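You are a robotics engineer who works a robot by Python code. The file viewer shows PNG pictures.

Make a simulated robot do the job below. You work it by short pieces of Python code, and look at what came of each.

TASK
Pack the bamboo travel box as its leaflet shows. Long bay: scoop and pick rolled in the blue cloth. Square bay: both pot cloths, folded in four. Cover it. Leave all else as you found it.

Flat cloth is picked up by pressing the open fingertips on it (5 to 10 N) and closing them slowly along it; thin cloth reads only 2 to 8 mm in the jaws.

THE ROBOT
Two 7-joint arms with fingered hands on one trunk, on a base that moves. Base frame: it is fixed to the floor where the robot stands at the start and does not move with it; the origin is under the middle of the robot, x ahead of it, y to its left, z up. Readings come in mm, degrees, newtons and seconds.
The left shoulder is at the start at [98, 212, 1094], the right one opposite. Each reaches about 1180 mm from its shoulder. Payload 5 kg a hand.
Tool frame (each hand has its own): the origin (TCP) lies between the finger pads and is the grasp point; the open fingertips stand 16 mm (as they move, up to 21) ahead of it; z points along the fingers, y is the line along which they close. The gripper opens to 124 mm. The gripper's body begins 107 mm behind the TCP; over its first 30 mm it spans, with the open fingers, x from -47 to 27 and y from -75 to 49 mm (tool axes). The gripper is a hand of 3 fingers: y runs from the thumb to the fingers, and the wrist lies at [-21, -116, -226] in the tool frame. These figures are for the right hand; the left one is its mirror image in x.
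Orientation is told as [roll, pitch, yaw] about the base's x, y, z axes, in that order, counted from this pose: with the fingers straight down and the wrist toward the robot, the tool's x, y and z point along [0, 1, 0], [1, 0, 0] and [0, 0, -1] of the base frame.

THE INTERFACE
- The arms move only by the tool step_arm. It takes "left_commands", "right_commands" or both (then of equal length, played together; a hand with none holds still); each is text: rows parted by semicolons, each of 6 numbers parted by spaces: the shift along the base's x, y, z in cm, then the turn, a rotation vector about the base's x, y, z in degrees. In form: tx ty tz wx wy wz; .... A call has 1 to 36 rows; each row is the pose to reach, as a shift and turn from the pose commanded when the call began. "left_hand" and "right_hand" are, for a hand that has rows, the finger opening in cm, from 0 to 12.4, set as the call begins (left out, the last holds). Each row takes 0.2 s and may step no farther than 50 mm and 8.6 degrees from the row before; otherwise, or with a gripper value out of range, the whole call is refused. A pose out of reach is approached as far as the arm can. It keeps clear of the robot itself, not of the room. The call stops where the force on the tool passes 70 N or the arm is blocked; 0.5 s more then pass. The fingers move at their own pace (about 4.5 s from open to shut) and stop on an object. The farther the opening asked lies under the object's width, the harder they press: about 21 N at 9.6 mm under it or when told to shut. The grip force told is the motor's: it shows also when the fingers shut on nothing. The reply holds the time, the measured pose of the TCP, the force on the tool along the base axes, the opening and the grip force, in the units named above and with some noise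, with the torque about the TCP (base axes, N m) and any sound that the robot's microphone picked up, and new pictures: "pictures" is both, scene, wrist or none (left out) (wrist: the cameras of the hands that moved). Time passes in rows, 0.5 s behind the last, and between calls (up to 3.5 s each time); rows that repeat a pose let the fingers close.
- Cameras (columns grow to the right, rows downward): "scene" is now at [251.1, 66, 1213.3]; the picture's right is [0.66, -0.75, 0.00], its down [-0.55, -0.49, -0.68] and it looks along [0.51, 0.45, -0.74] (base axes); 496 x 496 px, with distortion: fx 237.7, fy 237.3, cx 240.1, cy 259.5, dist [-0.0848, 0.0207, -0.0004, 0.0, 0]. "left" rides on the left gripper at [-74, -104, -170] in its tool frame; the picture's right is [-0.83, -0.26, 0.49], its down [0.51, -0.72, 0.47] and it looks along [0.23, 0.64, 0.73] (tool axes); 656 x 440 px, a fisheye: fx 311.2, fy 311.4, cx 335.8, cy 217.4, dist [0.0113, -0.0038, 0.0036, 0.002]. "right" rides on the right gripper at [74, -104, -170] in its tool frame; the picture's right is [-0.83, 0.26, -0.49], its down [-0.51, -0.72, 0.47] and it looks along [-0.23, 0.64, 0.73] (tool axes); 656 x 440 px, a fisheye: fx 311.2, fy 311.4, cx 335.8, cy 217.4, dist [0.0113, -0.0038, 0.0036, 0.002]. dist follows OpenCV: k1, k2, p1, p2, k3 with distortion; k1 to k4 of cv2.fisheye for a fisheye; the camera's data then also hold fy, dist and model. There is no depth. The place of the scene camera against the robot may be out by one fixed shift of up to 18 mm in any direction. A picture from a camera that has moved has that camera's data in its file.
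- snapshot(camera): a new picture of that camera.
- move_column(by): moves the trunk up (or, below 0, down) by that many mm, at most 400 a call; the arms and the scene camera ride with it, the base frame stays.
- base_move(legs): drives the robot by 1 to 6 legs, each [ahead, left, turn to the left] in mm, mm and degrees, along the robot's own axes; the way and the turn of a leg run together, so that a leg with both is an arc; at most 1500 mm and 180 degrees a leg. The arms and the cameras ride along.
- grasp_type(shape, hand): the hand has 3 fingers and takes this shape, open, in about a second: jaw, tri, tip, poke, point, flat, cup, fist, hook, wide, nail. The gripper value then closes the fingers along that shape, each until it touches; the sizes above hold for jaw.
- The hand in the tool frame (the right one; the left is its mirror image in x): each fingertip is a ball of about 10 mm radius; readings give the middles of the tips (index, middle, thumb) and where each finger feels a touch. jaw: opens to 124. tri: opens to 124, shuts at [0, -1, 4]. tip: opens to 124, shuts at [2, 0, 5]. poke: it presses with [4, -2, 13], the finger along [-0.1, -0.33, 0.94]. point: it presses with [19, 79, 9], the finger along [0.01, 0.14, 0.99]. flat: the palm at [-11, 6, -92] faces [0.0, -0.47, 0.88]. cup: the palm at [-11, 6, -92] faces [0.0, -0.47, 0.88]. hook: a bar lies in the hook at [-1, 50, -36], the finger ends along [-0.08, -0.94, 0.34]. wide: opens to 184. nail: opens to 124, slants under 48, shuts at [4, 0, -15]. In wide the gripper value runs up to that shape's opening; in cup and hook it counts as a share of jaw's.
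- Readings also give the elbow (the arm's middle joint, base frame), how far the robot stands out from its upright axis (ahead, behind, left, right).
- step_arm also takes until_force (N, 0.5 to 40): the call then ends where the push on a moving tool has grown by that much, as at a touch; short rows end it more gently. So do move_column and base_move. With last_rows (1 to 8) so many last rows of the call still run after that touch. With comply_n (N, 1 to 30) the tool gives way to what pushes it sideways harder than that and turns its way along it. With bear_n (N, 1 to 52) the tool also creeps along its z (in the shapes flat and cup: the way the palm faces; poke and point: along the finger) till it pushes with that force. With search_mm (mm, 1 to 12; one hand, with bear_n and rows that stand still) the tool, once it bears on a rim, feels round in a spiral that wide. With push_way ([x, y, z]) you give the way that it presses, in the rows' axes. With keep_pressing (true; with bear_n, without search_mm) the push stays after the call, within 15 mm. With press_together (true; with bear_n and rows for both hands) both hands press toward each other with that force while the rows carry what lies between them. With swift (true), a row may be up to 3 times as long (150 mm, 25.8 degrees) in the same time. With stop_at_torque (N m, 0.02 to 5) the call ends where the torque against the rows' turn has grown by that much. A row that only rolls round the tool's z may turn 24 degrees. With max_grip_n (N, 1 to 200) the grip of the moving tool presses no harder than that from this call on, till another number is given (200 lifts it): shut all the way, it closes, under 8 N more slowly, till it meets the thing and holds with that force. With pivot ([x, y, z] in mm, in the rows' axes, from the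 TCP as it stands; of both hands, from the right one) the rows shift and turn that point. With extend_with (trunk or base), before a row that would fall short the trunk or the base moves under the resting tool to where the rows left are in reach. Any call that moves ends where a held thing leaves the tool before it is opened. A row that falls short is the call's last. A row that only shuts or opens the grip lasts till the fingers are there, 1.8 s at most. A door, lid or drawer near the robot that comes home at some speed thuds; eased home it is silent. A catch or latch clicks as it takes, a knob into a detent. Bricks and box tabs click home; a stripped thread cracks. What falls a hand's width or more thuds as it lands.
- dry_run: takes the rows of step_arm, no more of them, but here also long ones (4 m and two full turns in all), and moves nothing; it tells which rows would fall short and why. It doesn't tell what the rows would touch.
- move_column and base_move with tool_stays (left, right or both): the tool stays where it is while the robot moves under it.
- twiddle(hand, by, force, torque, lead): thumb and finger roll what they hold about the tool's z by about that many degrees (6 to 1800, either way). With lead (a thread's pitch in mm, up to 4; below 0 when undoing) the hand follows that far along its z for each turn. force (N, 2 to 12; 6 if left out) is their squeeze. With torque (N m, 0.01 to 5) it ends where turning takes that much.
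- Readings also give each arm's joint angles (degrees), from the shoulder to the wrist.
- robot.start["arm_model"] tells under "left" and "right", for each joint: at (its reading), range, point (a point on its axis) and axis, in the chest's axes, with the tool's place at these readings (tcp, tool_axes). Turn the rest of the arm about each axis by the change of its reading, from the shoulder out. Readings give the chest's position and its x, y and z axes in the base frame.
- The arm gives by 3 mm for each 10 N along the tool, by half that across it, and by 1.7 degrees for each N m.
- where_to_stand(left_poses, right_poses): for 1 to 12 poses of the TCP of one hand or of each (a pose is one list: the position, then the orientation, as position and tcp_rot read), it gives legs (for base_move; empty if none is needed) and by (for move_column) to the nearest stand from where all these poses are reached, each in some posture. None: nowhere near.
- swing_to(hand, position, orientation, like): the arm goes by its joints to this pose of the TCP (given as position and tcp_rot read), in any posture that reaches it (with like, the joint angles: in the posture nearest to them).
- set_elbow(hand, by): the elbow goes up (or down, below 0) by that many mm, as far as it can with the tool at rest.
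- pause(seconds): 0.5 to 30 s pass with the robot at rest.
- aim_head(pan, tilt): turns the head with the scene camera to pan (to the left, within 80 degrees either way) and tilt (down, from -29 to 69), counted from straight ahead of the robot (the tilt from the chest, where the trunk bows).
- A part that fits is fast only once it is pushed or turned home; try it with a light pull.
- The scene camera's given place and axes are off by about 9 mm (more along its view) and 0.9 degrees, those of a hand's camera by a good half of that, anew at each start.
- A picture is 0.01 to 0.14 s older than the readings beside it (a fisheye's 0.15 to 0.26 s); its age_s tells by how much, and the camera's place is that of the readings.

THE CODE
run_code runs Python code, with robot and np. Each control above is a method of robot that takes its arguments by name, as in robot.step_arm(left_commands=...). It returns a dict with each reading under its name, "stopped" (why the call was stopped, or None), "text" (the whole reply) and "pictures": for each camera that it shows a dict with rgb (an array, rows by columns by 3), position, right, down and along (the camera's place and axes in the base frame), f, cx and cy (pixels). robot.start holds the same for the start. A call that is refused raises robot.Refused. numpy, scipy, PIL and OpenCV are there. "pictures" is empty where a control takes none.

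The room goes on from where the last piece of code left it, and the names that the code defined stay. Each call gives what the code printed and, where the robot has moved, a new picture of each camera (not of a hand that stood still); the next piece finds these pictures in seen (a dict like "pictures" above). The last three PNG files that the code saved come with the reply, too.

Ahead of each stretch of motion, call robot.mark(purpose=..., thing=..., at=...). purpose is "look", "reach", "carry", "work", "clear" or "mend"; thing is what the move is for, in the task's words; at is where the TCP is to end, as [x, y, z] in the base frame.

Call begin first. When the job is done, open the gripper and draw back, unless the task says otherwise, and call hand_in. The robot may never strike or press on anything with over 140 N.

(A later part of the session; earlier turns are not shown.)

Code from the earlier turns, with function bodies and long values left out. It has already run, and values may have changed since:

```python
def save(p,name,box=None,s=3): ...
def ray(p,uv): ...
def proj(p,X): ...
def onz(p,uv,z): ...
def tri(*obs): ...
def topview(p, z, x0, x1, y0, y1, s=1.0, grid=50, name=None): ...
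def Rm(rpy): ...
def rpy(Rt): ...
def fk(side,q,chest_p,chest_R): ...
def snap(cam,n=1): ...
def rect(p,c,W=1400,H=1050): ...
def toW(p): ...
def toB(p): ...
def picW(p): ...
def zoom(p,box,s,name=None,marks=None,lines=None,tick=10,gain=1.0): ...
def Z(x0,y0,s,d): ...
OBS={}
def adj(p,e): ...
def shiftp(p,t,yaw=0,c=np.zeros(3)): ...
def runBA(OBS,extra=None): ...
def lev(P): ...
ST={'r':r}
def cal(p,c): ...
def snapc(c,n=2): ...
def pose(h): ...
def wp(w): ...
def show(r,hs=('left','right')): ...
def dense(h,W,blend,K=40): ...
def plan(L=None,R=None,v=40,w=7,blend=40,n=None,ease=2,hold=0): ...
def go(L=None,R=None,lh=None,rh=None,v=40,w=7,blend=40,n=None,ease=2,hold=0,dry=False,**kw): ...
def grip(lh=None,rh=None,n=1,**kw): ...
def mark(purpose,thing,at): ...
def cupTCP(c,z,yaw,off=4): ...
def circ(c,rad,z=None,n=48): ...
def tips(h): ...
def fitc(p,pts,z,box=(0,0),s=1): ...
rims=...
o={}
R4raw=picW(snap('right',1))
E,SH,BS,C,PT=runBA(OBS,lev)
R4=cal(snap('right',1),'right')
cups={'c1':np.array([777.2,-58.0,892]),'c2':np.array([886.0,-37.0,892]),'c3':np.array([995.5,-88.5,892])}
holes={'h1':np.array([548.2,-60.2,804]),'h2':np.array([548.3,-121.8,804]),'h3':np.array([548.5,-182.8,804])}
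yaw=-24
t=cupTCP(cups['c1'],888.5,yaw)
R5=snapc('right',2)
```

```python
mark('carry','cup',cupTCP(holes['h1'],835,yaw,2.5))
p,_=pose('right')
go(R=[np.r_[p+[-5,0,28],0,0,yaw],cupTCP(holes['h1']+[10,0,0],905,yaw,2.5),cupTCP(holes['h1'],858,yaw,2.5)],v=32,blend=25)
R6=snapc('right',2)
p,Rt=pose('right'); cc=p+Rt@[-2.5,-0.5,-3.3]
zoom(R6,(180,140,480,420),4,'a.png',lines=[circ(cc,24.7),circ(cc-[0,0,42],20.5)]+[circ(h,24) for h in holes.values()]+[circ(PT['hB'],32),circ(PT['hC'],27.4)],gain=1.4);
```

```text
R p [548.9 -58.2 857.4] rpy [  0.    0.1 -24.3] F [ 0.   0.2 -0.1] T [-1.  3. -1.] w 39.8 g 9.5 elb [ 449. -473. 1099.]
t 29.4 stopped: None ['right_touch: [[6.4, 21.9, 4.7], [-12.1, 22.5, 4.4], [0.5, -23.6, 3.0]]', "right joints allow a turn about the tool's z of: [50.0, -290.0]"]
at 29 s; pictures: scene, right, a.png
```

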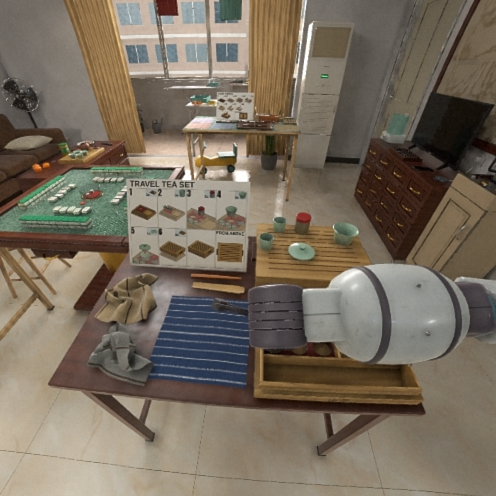

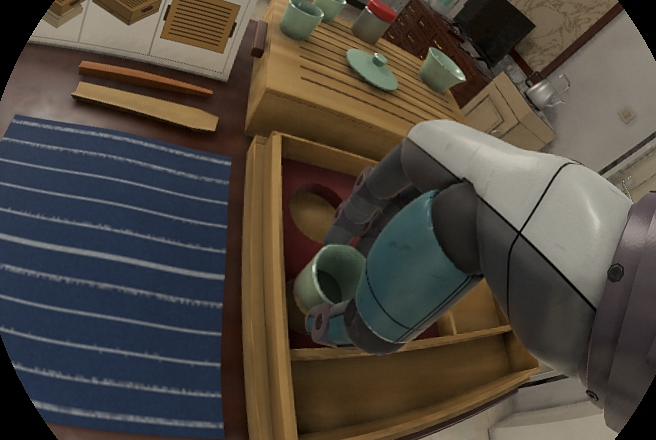

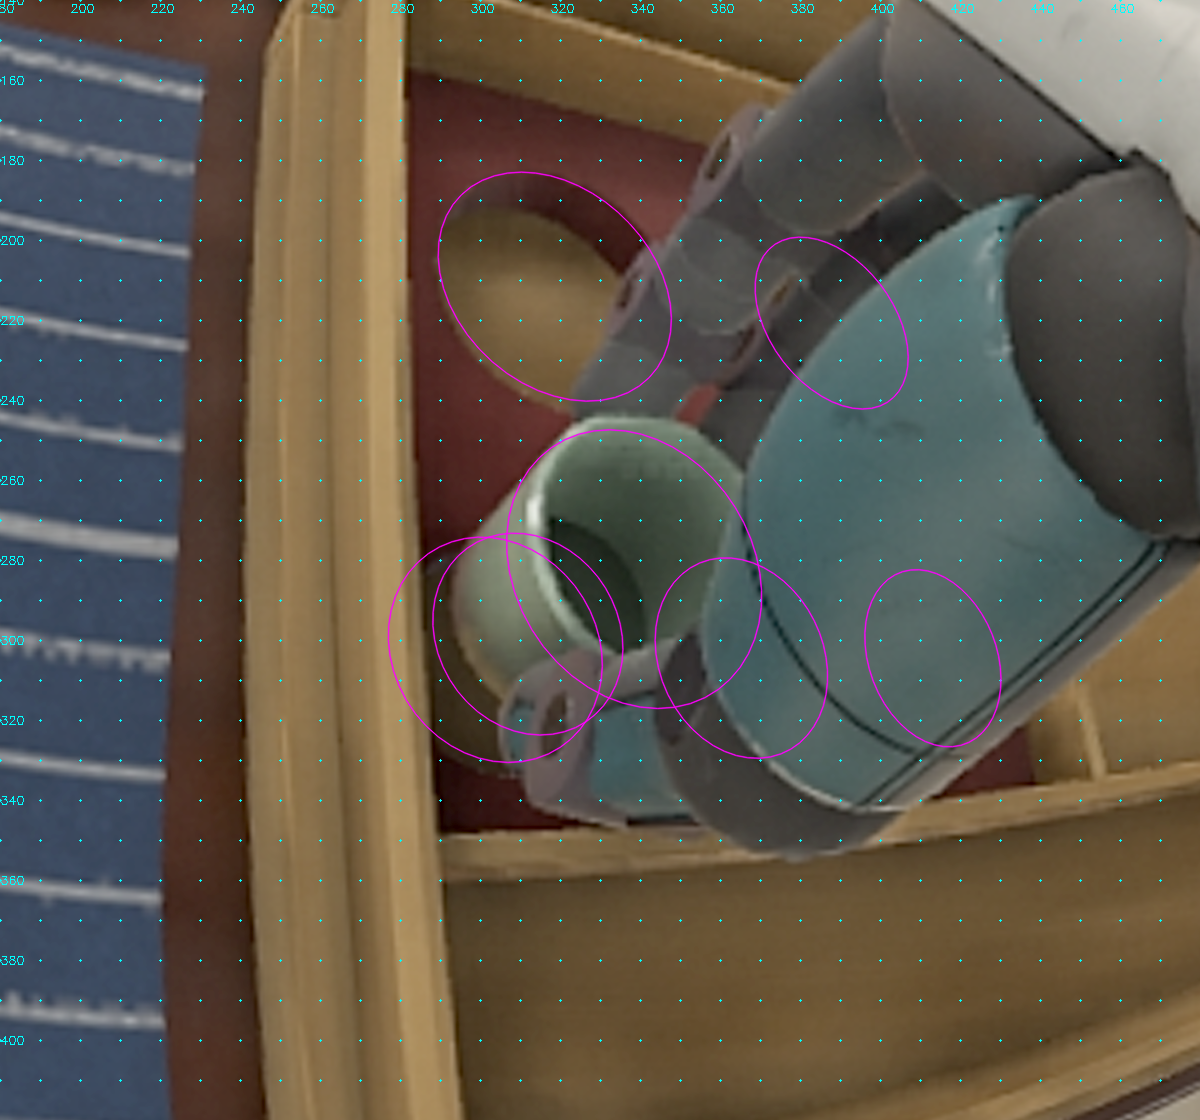

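```python
c2_5=[(392,30),(420,85),(470,122),(530,138),(585,125),(610,80),(598,30)]
c1_5=[(533,510),(545,455),(580,418),(625,406),(680,420),(742,465),(545,580),(575,630)]
for z in (888,892,896,900):
    print(z,fitc(R4,rims['c2'],z,(200,100),4),fitc(R5,c2_5,z,(180,140),4),'|',fitc(R4,rims['c1'],z,(200,100),4),fitc(R5,c1_5,z,(180,140),4))
big=[(437,255),(455,200),(520,173),(600,188),(650,235),(470,350),(520,395),(570,415)]
for z in (800,804,808): print(fitc(R6,big,z,(180,140),4), onz(R6,np.array([(422,572),(440,562),(440,762),(490,774),(520,777)])/4+(180,140),z)[:,:2].tolist())
print(fitc(R6,[(470,212),(520,212),(570,235),(618,280)],789,(180,140),4))
print('divider',onz(R6,np.array([(442,833),(600,826),(445,880),(900,835)])/4+(180,140),824))
print('wall',onz(R6,np.array([(405,100),(440,830),(368,100),(405,830)])/4+(180,140),830.5))
```

```text
888 (array([889.4, -39. , 888. ]), np.float64(26.1), np.float64(1.3)) (array([891.2, -38.2, 888. ]), np.float64(26.3), np.float64(0.7)) | (array([778.2, -60.1, 888. ]), np.float64(25.3), np.float64(0.8)) (array([783.3, -63.7, 888. ]), np.float64(25.7), np.float64(0.5))
892 (array([886.4, -37.4, 892. ]), np.float64(25.6), np.float64(1.2)) (array([887. , -36.1, 892. ]), np.float64(25.7), np.float64(0.7)) | (array([777. , -58.1, 892. ]), np.float64(24.9), np.float64(0.7)) (array([781.6, -61. , 892. ]), np.float64(25.1), np.float64(0.4))
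896 (array([883.3, -35.8, 896. ]), np.float64(25.2), np.float64(1.2)) (array([882.8, -34. , 896. ]), np.float64(25.1), np.float64(0.7)) | (array([775.9, -56.2, 896. ]), np.float64(24.5), np.float64(0.7)) (array([779.9, -58.3, 896. ]), np.float64(24.5), np.float64(0.4))
900 (array([880.3, -34.2, 900. ]), np.float64(24.7), np.float64(1.2)) (array([878.6, -31.9, 900. ]), np.float64(24.4), np.float64(0.7)) | (array([774.8, -54.3, 900. ]), np.float64(24.0), np.float64(0.7)) (array([778.3, -55.6, 900. ]), np.float64(23.9), np.float64(0.4))
(array([641.1, -87.3, 800. ]), np.float64(35.3), np.float64(1.0)) [[564.4703558095032, -45.76123849025231], [567.0427139852459, -49.92032504498691], [524.7265698199491, -47.41925486050313], [522.4082921657819, -58.03914856844169], [521.8061946743459, -64.63668376649989]]
(array([638.4, -84.9, 804. ]), np.float64(34.6), np.float64(1.0)) [[563.0553841377687, -44.13146357175886], [565.5827499912173, -48.217804828235984], [524.0067444327758, -45.7604800898108], [521.7290150569809, -56.19462451720902], [521.1374486667899, -62.67676426498484]]
(array([635.6, -82.5, 808. ]), np.float64(34.0), np.float64(1.0)) [[561.6404124660341, -42.50168865326542], [564.1227859971887, -46.51528461148503], [523.2869190456024, -44.10170531911845], [521.0497379481799, -54.350100465976354], [520.4687026592338, -60.71684476346978]]
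(array([635.3, -81.1, 789. ]), np.float64(34.2), np.float64(0.2))
divider [[ 507.6  -36.9  824. ]
 [ 508.3  -68.4  824. ]
 [ 499.3  -36.9  824. ]
 [ 501.7 -141.7  824. ]]
wall [[661.1 -32.  830.5]
 [507.4 -33.9 830.5]
 [658.5 -23.3 830.5]
 [507.4 -27.7 830.5]]
at 29 s; pictures: none, as the robot has not moved
```

```python
c1_6=[(528,510),(540,458),(575,422),(615,416),(680,425),(742,470),(540,580),(575,635)]
print(fitc(R6,c1_6,861.7,(180,140),4),fitc(R6,[(453,600),(457,570),(462,645),(478,675),(500,697)],821.5,(180,140),4))
FIX={'right':np.array([2.5,-5.0,0.]),'left':np.zeros(3)}
def cal(p,c):
    q=adj(picW(p),E[c])
    if c=='scene': return shiftp(q,SH)
    return shiftp(q,pose(c)[1]@FIX[c])
R6=snapc('right',2)
p,Rt=pose('right')
print('tcp',p,'cup',fitc(R6,c1_6,861.7,(180,140),4),'touch',p+Rt@[-2.5,-0.5,0])
print(fitc(R6,big,804,(180,140),4), fitc(R6,[(422,572),(440,562),(440,762),(490,774),(520,777)],804,(180,140),4))
zoom(R6,(260,170,400,360),5,'a.png',marks=tips('right'),lines=[circ(p+Rt@[-2.5,-0.5,-4.3],25),circ(p+Rt@[-2.5,-0.5,36],20.5),circ([541.5,-55.4,804],24)],gain=1.7);
```

```text
(array([551. , -64. , 861.7]), np.float64(24.8), np.float64(0.9)) (array([550.5, -64.8, 821.5]), np.float64(21.9), np.float64(0.1))
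tcp [548.9 -58.2 857.4] cup (array([547.4, -59.7, 861.7]), np.float64(24.8), np.float64(0.9)) touch [547.4 -60.3 857.4]
(array([634.8, -80.6, 804. ]), np.float64(34.6), np.float64(1.0)) (array([540.8, -53.4, 804. ]), np.float64(23.3), np.float64(0.7))
at 29 s; pictures: a.png
```

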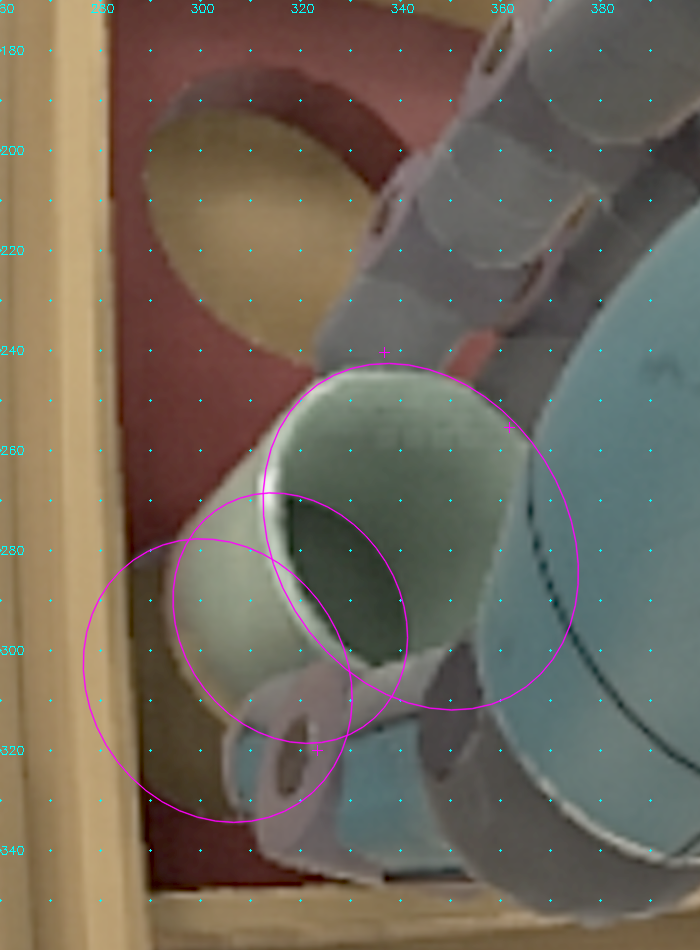

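```python
holes={'h1':np.array([541.3,-55.2,804]),'h2':np.array([541.6,-116.8,804]),'h3':np.array([542.0,-177.8,804])}
go(R=[cupTCP(holes['h1'],848,yaw,2.4),cupTCP(holes['h1'],825,yaw,2.4)],v=6,blend=3,until_force=3,ease=1)
R7=snapc('right',2)
zoom(R7,(240,170,420,380),5,'a.png',gain=1.7);
```

```text
R p [542.8 -53.3 838.9] rpy [ -0.    0.2 -24.2] F [ 0.1 -0.3 -0.2] T [-2.  0.  0.] w 40.0 g 9.3 elb [ 446. -468. 1085.]
t 31.3 stopped: stopped in row 6 (right hand): the force on the tool changed by as much as was asked; the commanded pose now lies on the row's line, as far along as the tool got ['right_touch: [[7.9, 22.6, 4.7], [-12.1, 21.8, 4.3], [1.6, -24.3, 2.9]]', "right joints allow a turn about the tool's z of: [50.0, -290.0]", "stopped in row 6 (right hand): the force on the tool changed by as much as was asked; the commanded pose now lies on the row's line, as far along as the tool got"]
at 31 s; pictures: scene, right, a.png
```

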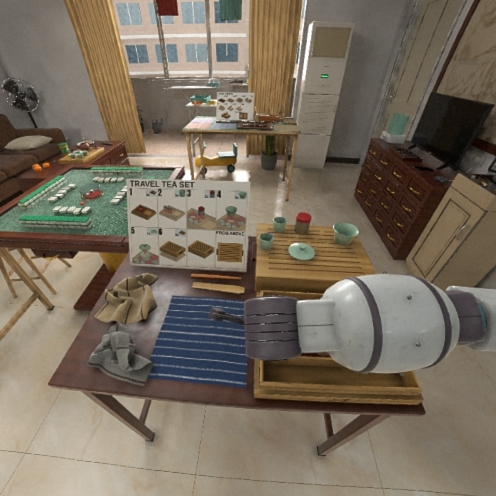

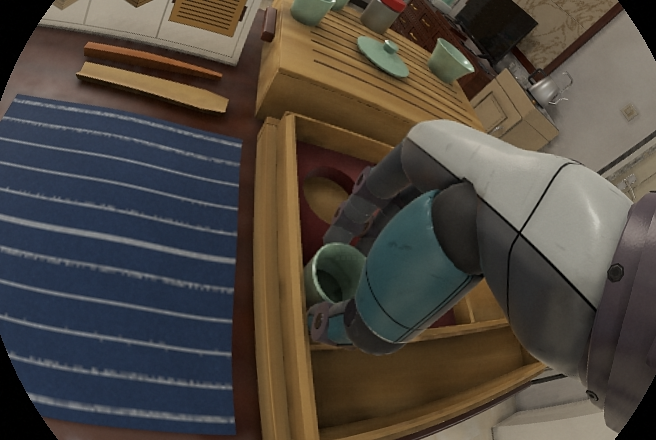

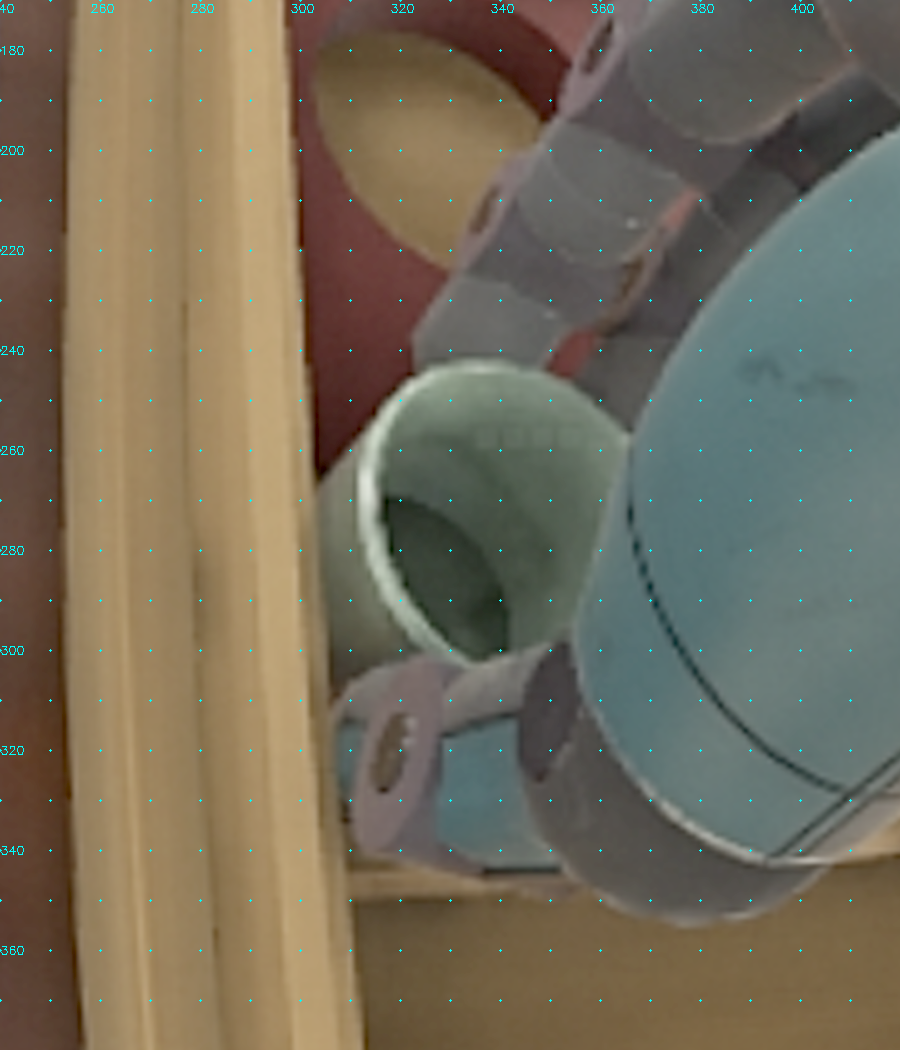

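```python
go(R=[cupTCP(holes['h1'],825,yaw,2.4)],v=3,until_force=3,ease=1)
R7=snapc('right',2)
zoom(R7,(240,170,420,380),4,'a.png',gain=1.7);
```

```text
R p [542.2 -52.8 838.1] rpy [ -0.    0.2 -24.2] F [ 0.1 -0.1 -0.5] T [-2. -5.  1.] w 40.0 g 8.8 elb [ 447. -467. 1083.]
t 32.4 stopped: stopped in row 3 (right hand): the force on the tool changed by as much as was asked; the commanded pose now lies on the row's line, as far along as the tool got ['right_touch: [[7.5, 22.3, 5.1], [-11.9, 22.1, 4.0], [2.3, -23.7, 2.8]]', "right joints allow a turn about the tool's z of: [50.0, -290.0]", "stopped in row 3 (right hand): the force on the tool changed by as much as was asked; the commanded pose now lies on the row's line, as far along as the tool got"]
at 32 s; pictures: scene, a.png
```

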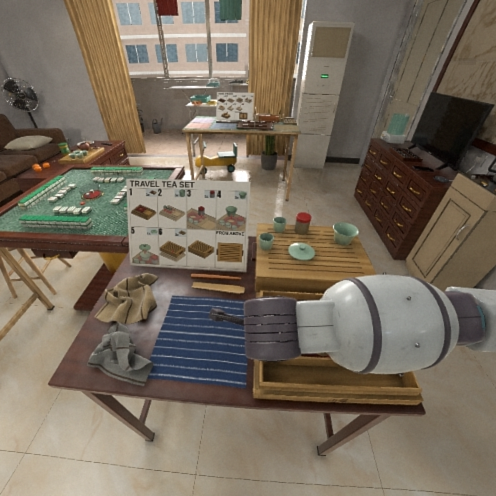

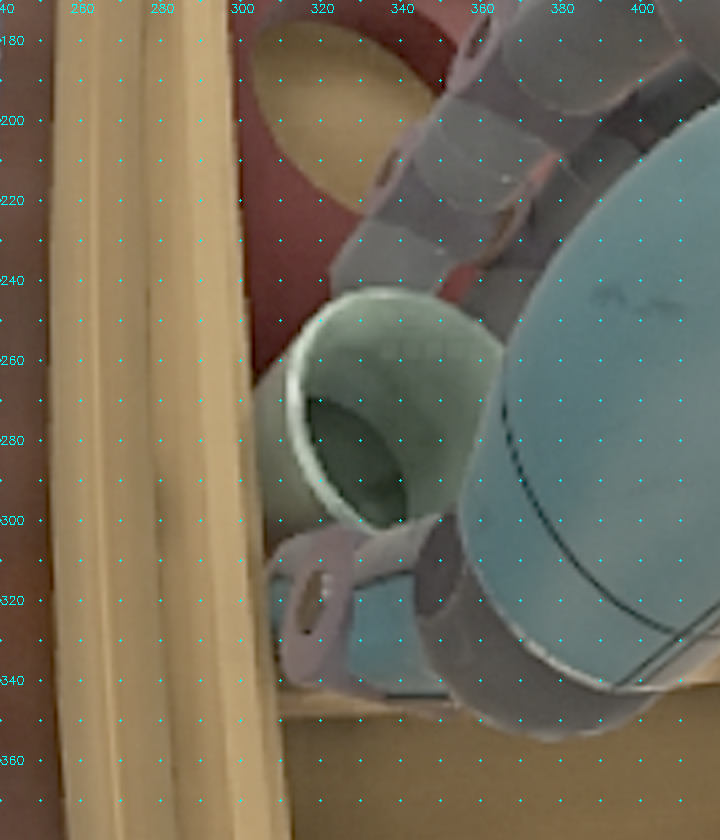

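```python
R4f=shiftp(adj(R4raw,E['right']),Rm([0,0,-22])@FIX['right'])
e4=np.array([(785,515),(810,494),(840,485),(875,489),(905,512)])/2.8+(0,250)
for z in (796,800,804,808):
    c,rad,_=fitc(R6,big,z,(180,140),4)
    print(z,c,rad,np.linalg.norm(onz(R4f,e4,z)[:,:2]-c[:2],axis=1)-rad)
# lip corner (inner far-left) seen in R4,R6,R7
zoom(R7,(240,100,400,240),5,'a.png',gain=1.7);zoom(R6,(230,110,390,250),5,'b.png',gain=1.7);
p,Rt=pose('right')
zoom(R7,(280,230,380,360),7,'c.png',gain=1.9,marks=tips('right'),lines=[circ(holes['h1'],24),circ(p+Rt@[-2.5,-0.5,-4.3],25),circ(p+Rt@[-2.5,-0.5,37],21)]);
```

```text
796 [640.4 -85.3 796. ] 35.9 [-4.1 -5.4 -6.8 -7.4 -7.8]
800 [637.6 -82.9 800. ] 35.3 [-2.1 -2.3 -3.  -3.6 -5. ]
804 [634.8 -80.6 804. ] 34.6 [ 0.3  1.   0.9  0.3 -1.9]
808 [632.1 -78.2 808. ] 34.0 [2.8 4.4 4.7 4.1 1.3]
at 32 s; pictures: a.png, b.png, c.png
```

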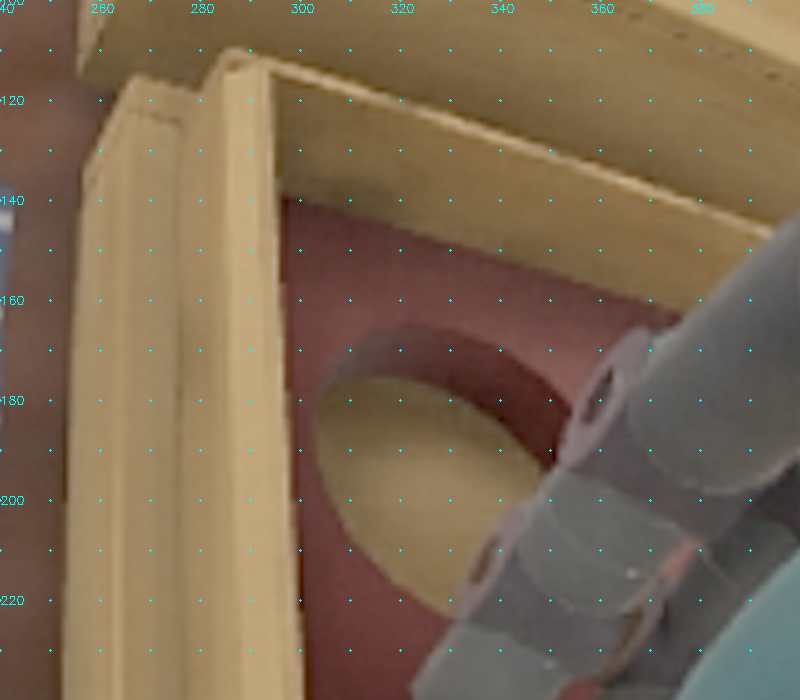

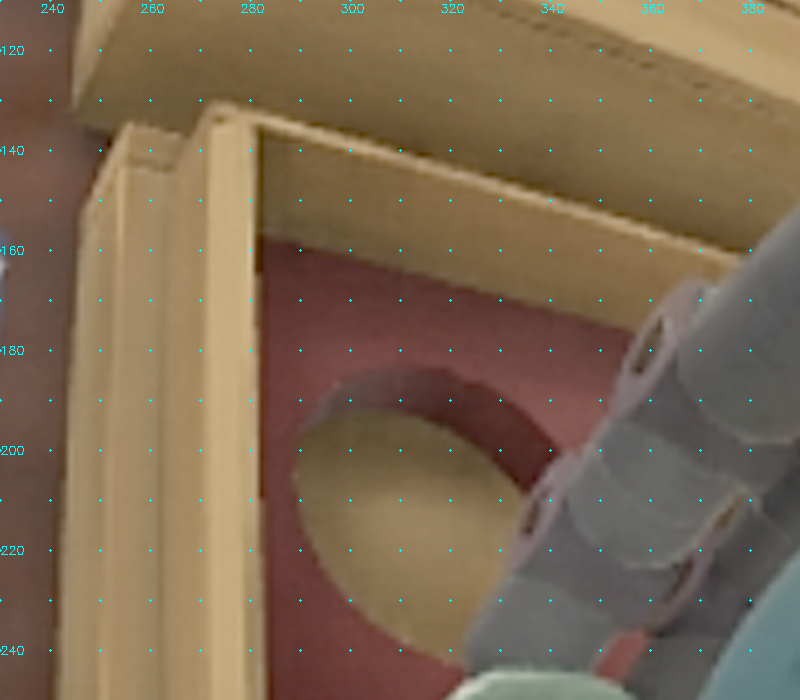

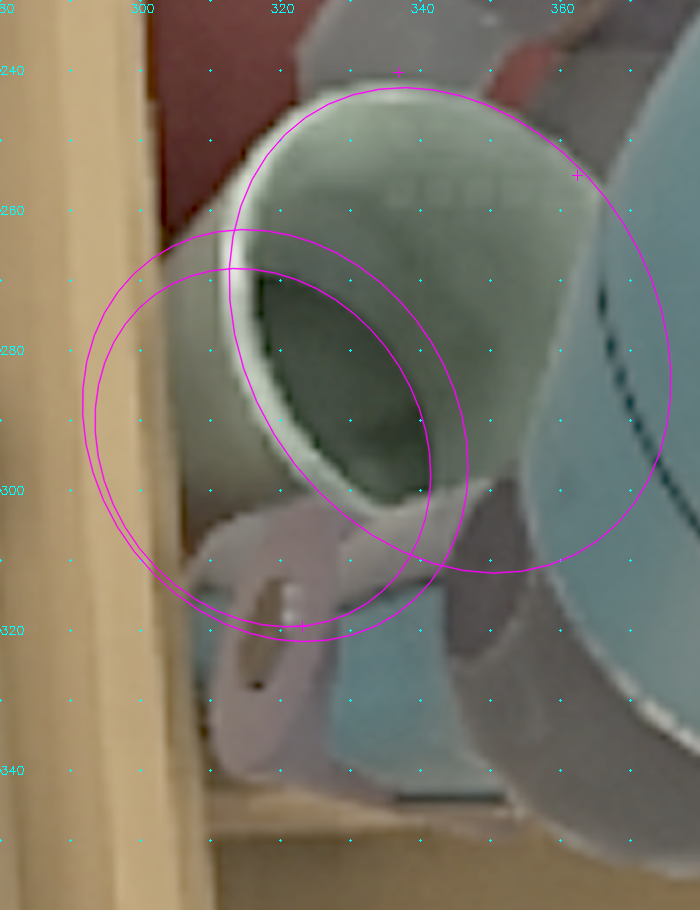

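```python
yaw=-16
go(R=[cupTCP(holes['h1'],838,yaw,2.4),cupTCP(holes['h1'],826,yaw,2.4)],v=4,w=4,blend=0,until_force=3,ease=1)
R7=snapc('right',2)
zoom(R7,(240,170,420,380),4,'a.png',gain=1.7);
```

```text
R p [542.5 -53.  837.1] rpy [ -0.1  -0.2 -15.8] F [1.4 0.1 0.7] T [-1.  2.  0.] w 39.8 g 9.1 elb [ 439. -483. 1092.]
t 34.0 stopped: stopped in row 5 (right hand): the force on the tool changed by as much as was asked; the commanded pose now lies on the row's line, as far along as the tool got ['right_touch: [[6.5, 21.9, 5.4], [-11.8, 22.2, 4.3], [0.1, -26.5, 5.4]]', "right joints allow a turn about the tool's z of: [60.0, -280.0]", "stopped in row 5 (right hand): the force on the tool changed by as much as was asked; the commanded pose now lies on the row's line, as far along as the tool got"]
at 34 s; pictures: scene, right, a.png
```

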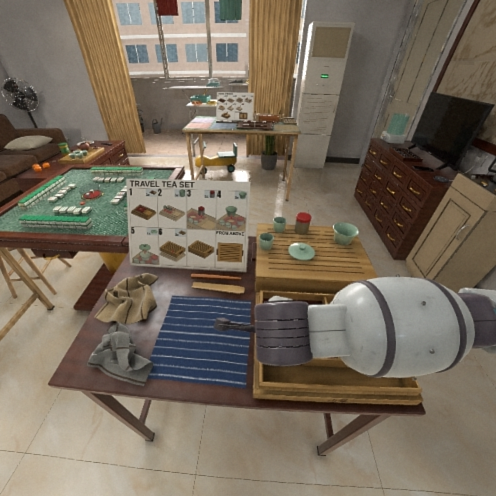

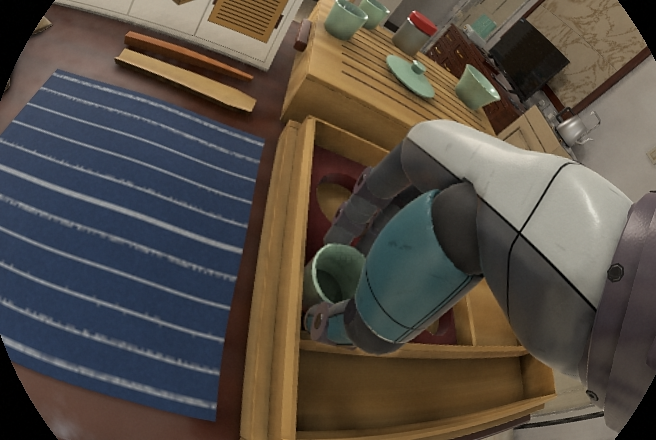

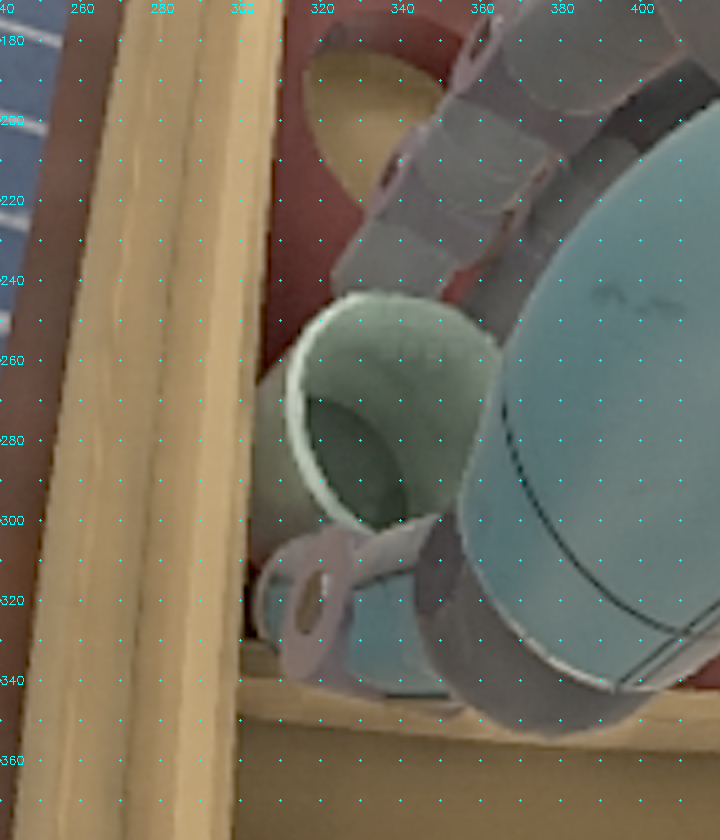

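```python
p,_=pose('right')
mark('clear','cup',np.r_[p[:2],880])
go(R=[np.r_[p+[2,-0.5,0.5],0,0,yaw]],rh=48,n=2,hold=1,ease=1)
R8=snapc('right',2)
zoom(R8,(240,170,420,380),4,'a.png',gain=1.7);
```

```text
R p [544.3 -53.9 836.9] rpy [ -0.1  -0.2 -15.8] F [ 1.9 -0.2  0.7] T [-2.  0.  1.] w 46.4 g 0.0 elb [ 439. -484. 1092.]
t 35.0 stopped: None ['right_touch: [-, -, [-6.7, -38.9, 12.7]]', "right joints allow a turn about the tool's z of: [60.0, -280.0]"]
at 35 s; pictures: scene, right, a.png
```

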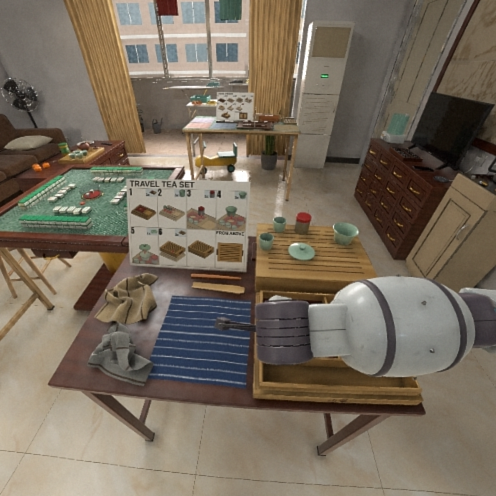

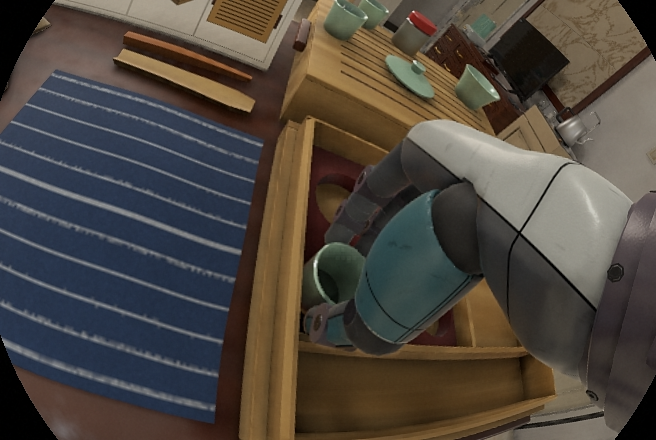

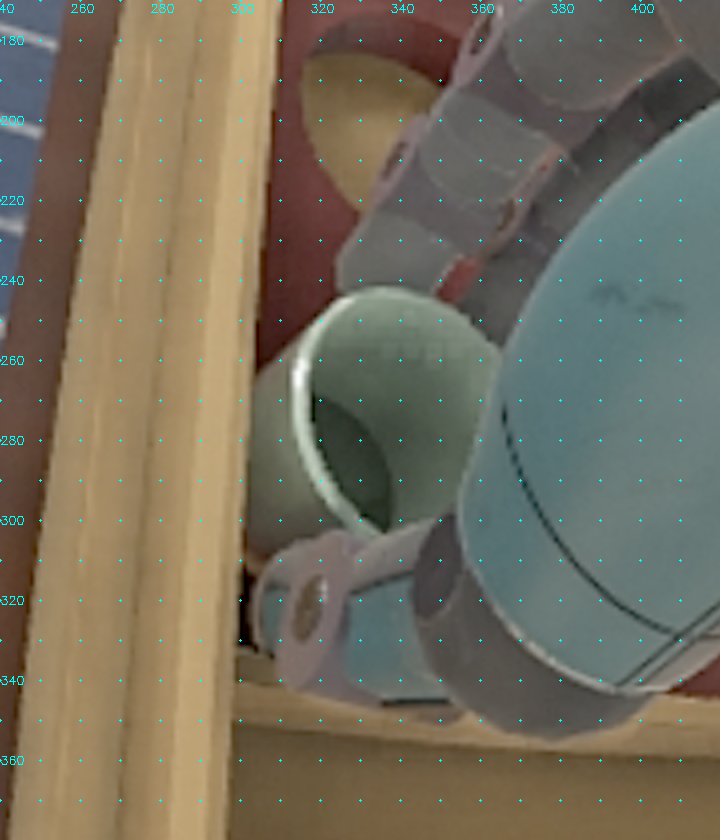

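```python
p,_=pose('right')
go(R=[np.r_[p+[0,0,20],0,0,yaw],np.r_[p+[20,-25,75],0,0,-24]],v=25,blend=10,rh=66)
R8=snapc('right',2)
zoom(R8,(180,220,380,420),5,'a.png',gain=1.7,lines=[circ(holes['h1'],24),circ(holes['h1'],25,831),circ(holes['h2'],24),circ(holes['h3'],24)]);
```

```text
R p [564.7 -79.  912.2] rpy [  0.3   0.  -24.4] F [0.3 0.4 0. ] T [-5.  3. -4.] w 66.3 g 0.0 elb [ 443. -494. 1127.]
t 36.7 stopped: None ["right joints allow a turn about the tool's z of: [50.0, -280.0]"]
at 37 s; pictures: scene, right, a.png
```

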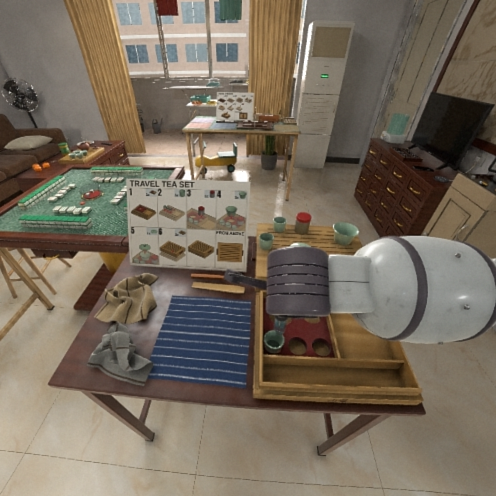

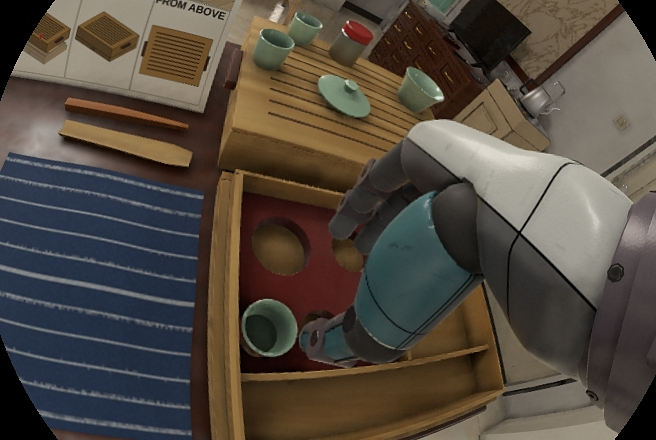

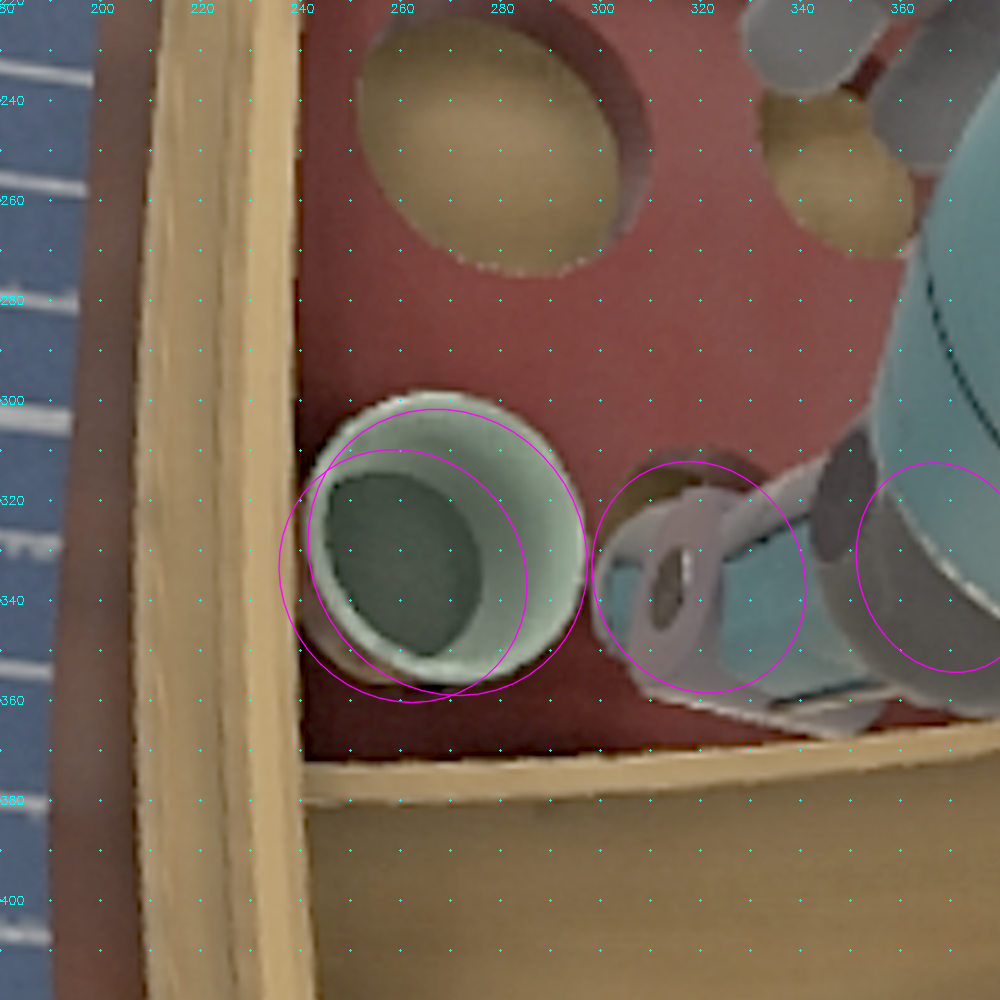

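```python
pts=[(305,520),(330,445),(380,403),(440,390),(510,412),(565,470),(586,550),(570,630),(520,673),(455,683),(380,655),(325,590)]
S8=snapc('scene',3)
for z in (831,840): print(fitc(R8,pts,z,(180,220),5))
print(fitc(R8,[(355,100),(380,45),(450,0),(540,10),(610,60),(651,160),(625,235),(530,276),(440,250),(375,180)],803.5,(180,220),5))
print(onz(R8,np.array([(625,485),(660,455),(705,448),(750,465)])/5+(180,220),803.5))
print(onz(R8,np.array([(757,140),(780,205),(830,247),(880,258)])/5+(180,220),803.5))
print('divider',onz(R8,np.array([(305,762),(600,755),(990,722)])/5+(180,220),824))
R5f=shiftp(R5,Rm([0,0,-24])@FIX['right'])
print('c2',fitc(R5f,c2_5,893,(180,140),4),fitc(R4f,rims['c2'],893,(200,100),4),'c3',fitc(R4f,rims['c3'],893,(200,100),4))
zoom(S8,(250,300,345,375),8,'a.png',gain=1.5,lines=[circ([548.3,-59.4,0],25,831),circ([548.3,-59.4,0],25,842),circ(PT['h2'],24)])
zoom(R8,(240,0,460,130),6,'b.png',gain=1.3);
```

```text
(array([543.9, -55.6, 831. ]), np.float64(25.5), np.float64(0.8))
(array([542.2, -52.5, 840. ]), np.float64(24.6), np.float64(0.8))
(array([635.5, -80.1, 803.5]), np.float64(32.9), np.float64(1.0))
[[ 560.3 -101.7  803.5]
 [ 566.8 -110.1  803.5]
 [ 568.6 -120.6  803.5]
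 [ 565.2 -130.9  803.5]]
[[ 642.  -141.5  803.5]
 [ 626.2 -145.7  803.5]
 [ 617.  -157.9  803.5]
 [ 615.4 -171.4  803.5]]
divider [[ 505.5  -30.2  824. ]
 [ 505.6  -82.7  824. ]
 [ 505.3 -167.9  824. ]]
c2 (array([882.4, -31.2, 893. ]), np.float64(25.5), np.float64(0.7)) (array([881.9, -32.8, 893. ]), np.float64(25.5), np.float64(1.2)) c3 (array([990.5, -84.2, 893. ]), np.float64(25.9), np.float64(1.5))
at 37 s; pictures: a.png, b.png
```

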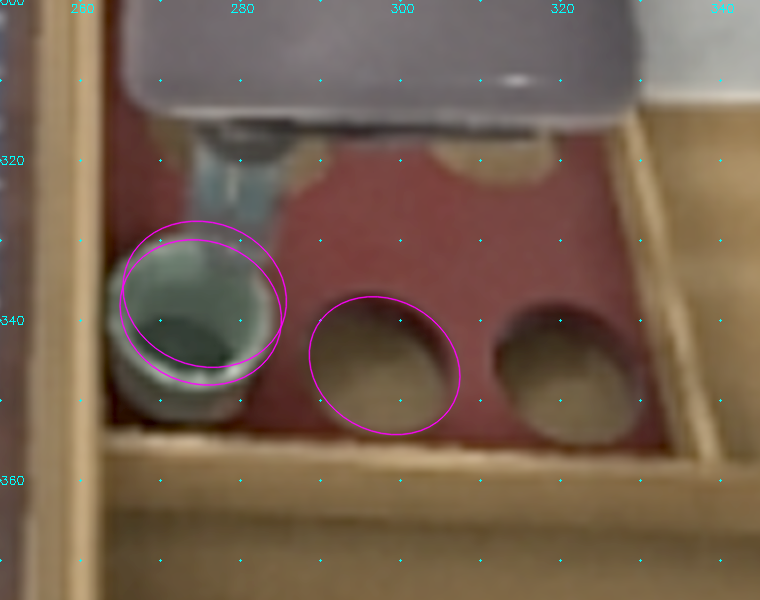

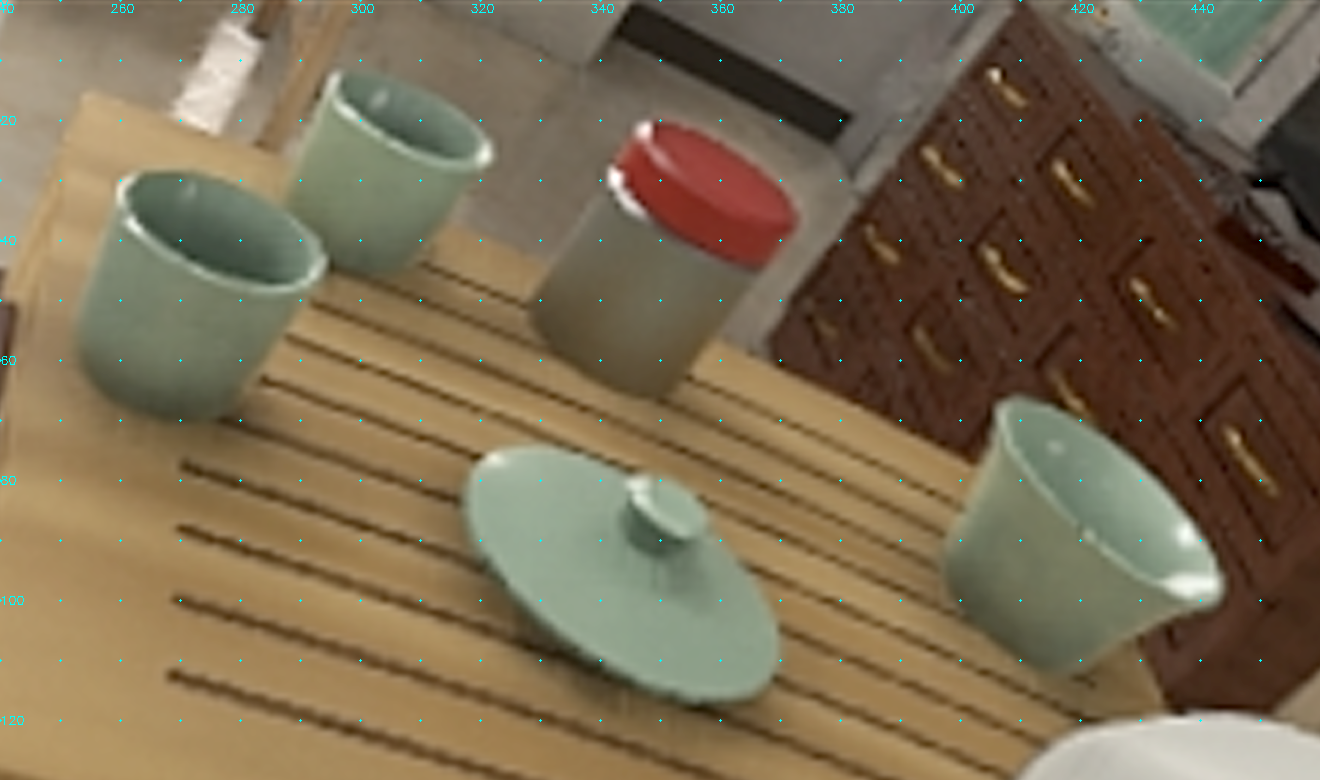

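```python
holes={'h1':np.array([543.9,-56,803.5]),'h2':np.array([544.6,-118.2,803.5]),'h3':np.array([545.0,-179.3,803.5])}
cups['c2']=np.array([882.2,-31.8,893]); cups['c3']=np.array([990.5,-83.0,893])
yaw=-10
mark('reach','cup',cupTCP(cups['c2'],888.5,yaw,3))
go(R=[cupTCP(cups['c2'],945,yaw,3),cupTCP(cups['c2'],888.5,yaw,3)],v=[45,22],blend=28)
r=grip(rh=35,max_grip_n=9)
R9=snapc('right',2)
zoom(R9,(180,100,460,400),3,'a.png',gain=1.4,lines=[circ(cups['c3'],25.3),circ(cups['c2'],25.3)]);
```

```text
R p [882.2 -28.4 888.6] rpy [-0.3  0.2 -9.9] F [-0.4 -0.  -0.2] T [ 1. -8.  2.] w 66.3 g 0.1 elb [ 507. -387. 1144.]
t 39.5 stopped: None ["right joints allow a turn about the tool's z of: [110.0, -140.0]"]
R p [882.4 -28.7 888.2] rpy [-0.4  0.2 -9.9] F [-0.  -0.1  0.1] T [1. 1. 1.] w 41.1 g 9.4 elb [ 507. -387. 1144.]
t 40.9 stopped: None ['right_touch: [[4.4, 22.1, 4.3], [-10.9, 23.1, 4.3], [1.4, -24.2, 2.9]]', "right joints allow a turn about the tool's z of: [110.0, -140.0]"]
at 41 s; pictures: scene, right, a.png
```

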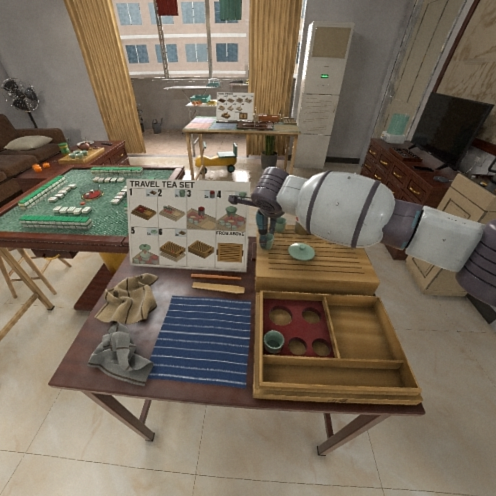

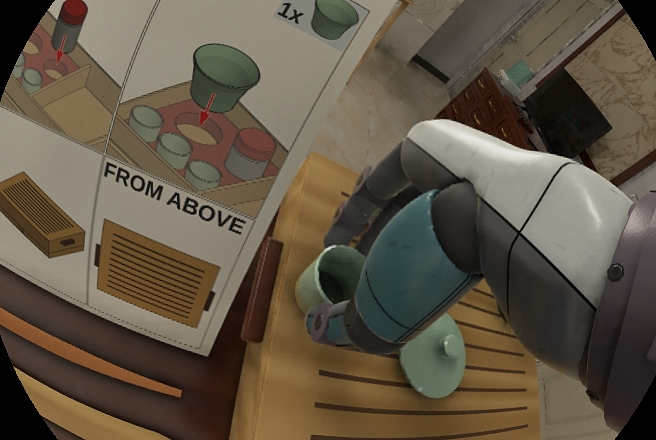

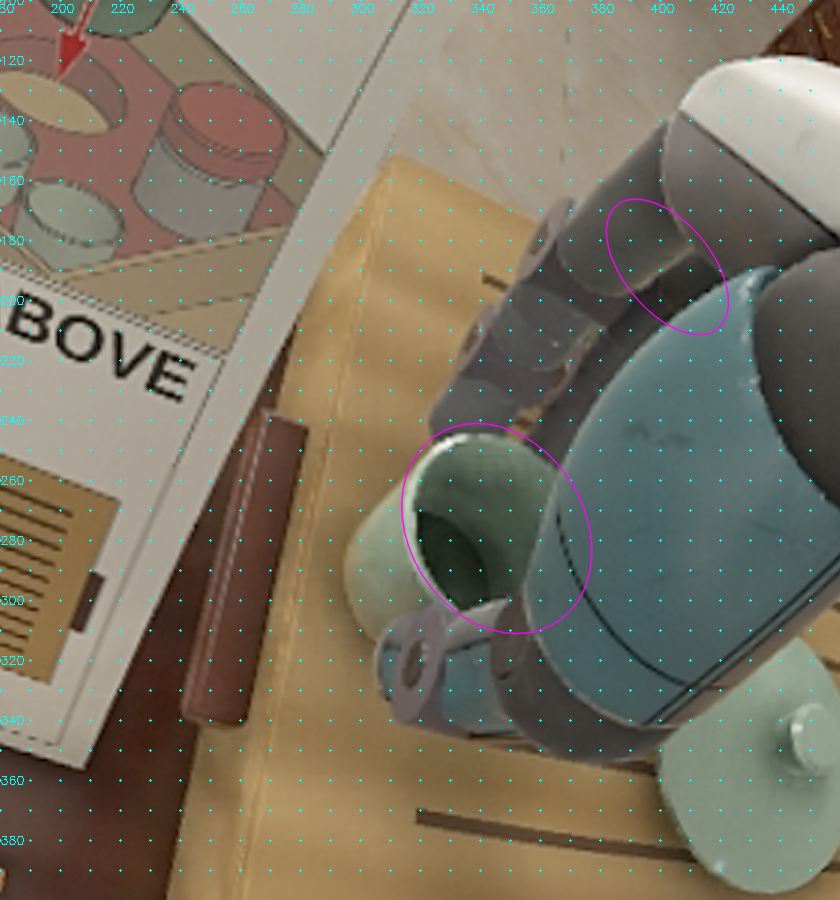

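```python
p,_=pose('right'); yaw=40
mark('carry','cup',cupTCP(holes['h3'],828,yaw,3.5))
go(R=[np.r_[p+[-8,-2,32],0,0,-10],cupTCP(holes['h3']+[10,0,0],905,yaw,3.5),cupTCP(holes['h3'],858,yaw,3.5)],v=[25,40,25],blend=25)
R10=snapc('right',2)
def cupcheck(Rp,h,off=(-3.5,-1.5),name='a.png',box=(240,170,440,400)):
    p,Rt=pose('right')
    zoom(Rp,box,5,name,lines=[circ(p+Rt@[off[0],off[1],-4.3],25),circ(p+Rt@[off[0],off[1],36],21)]+[circ(x,24) for x in holes.values()]+[circ(holes['h1'],25.3,831)],gain=1.7)
cupcheck(R10,'h3',box=(220,150,440,400))
```

```text
R p [ 542.5 -175.9  858.3] rpy [ 0.3  0.  40.3] F [ 0.2  0.2 -0.2] T [-5.  5.  2.] w 39.3 g 6.5 elb [ 261. -648. 1173.]
t 44.2 stopped: None ['right_touch: [[4.0, 21.1, 3.9], [-12.0, 21.9, 4.5], [0.6, -24.3, 2.9]]', "right joints allow a turn about the tool's z of: [120.0, -210.0]"]
at 44 s; pictures: scene, right, a.png
```

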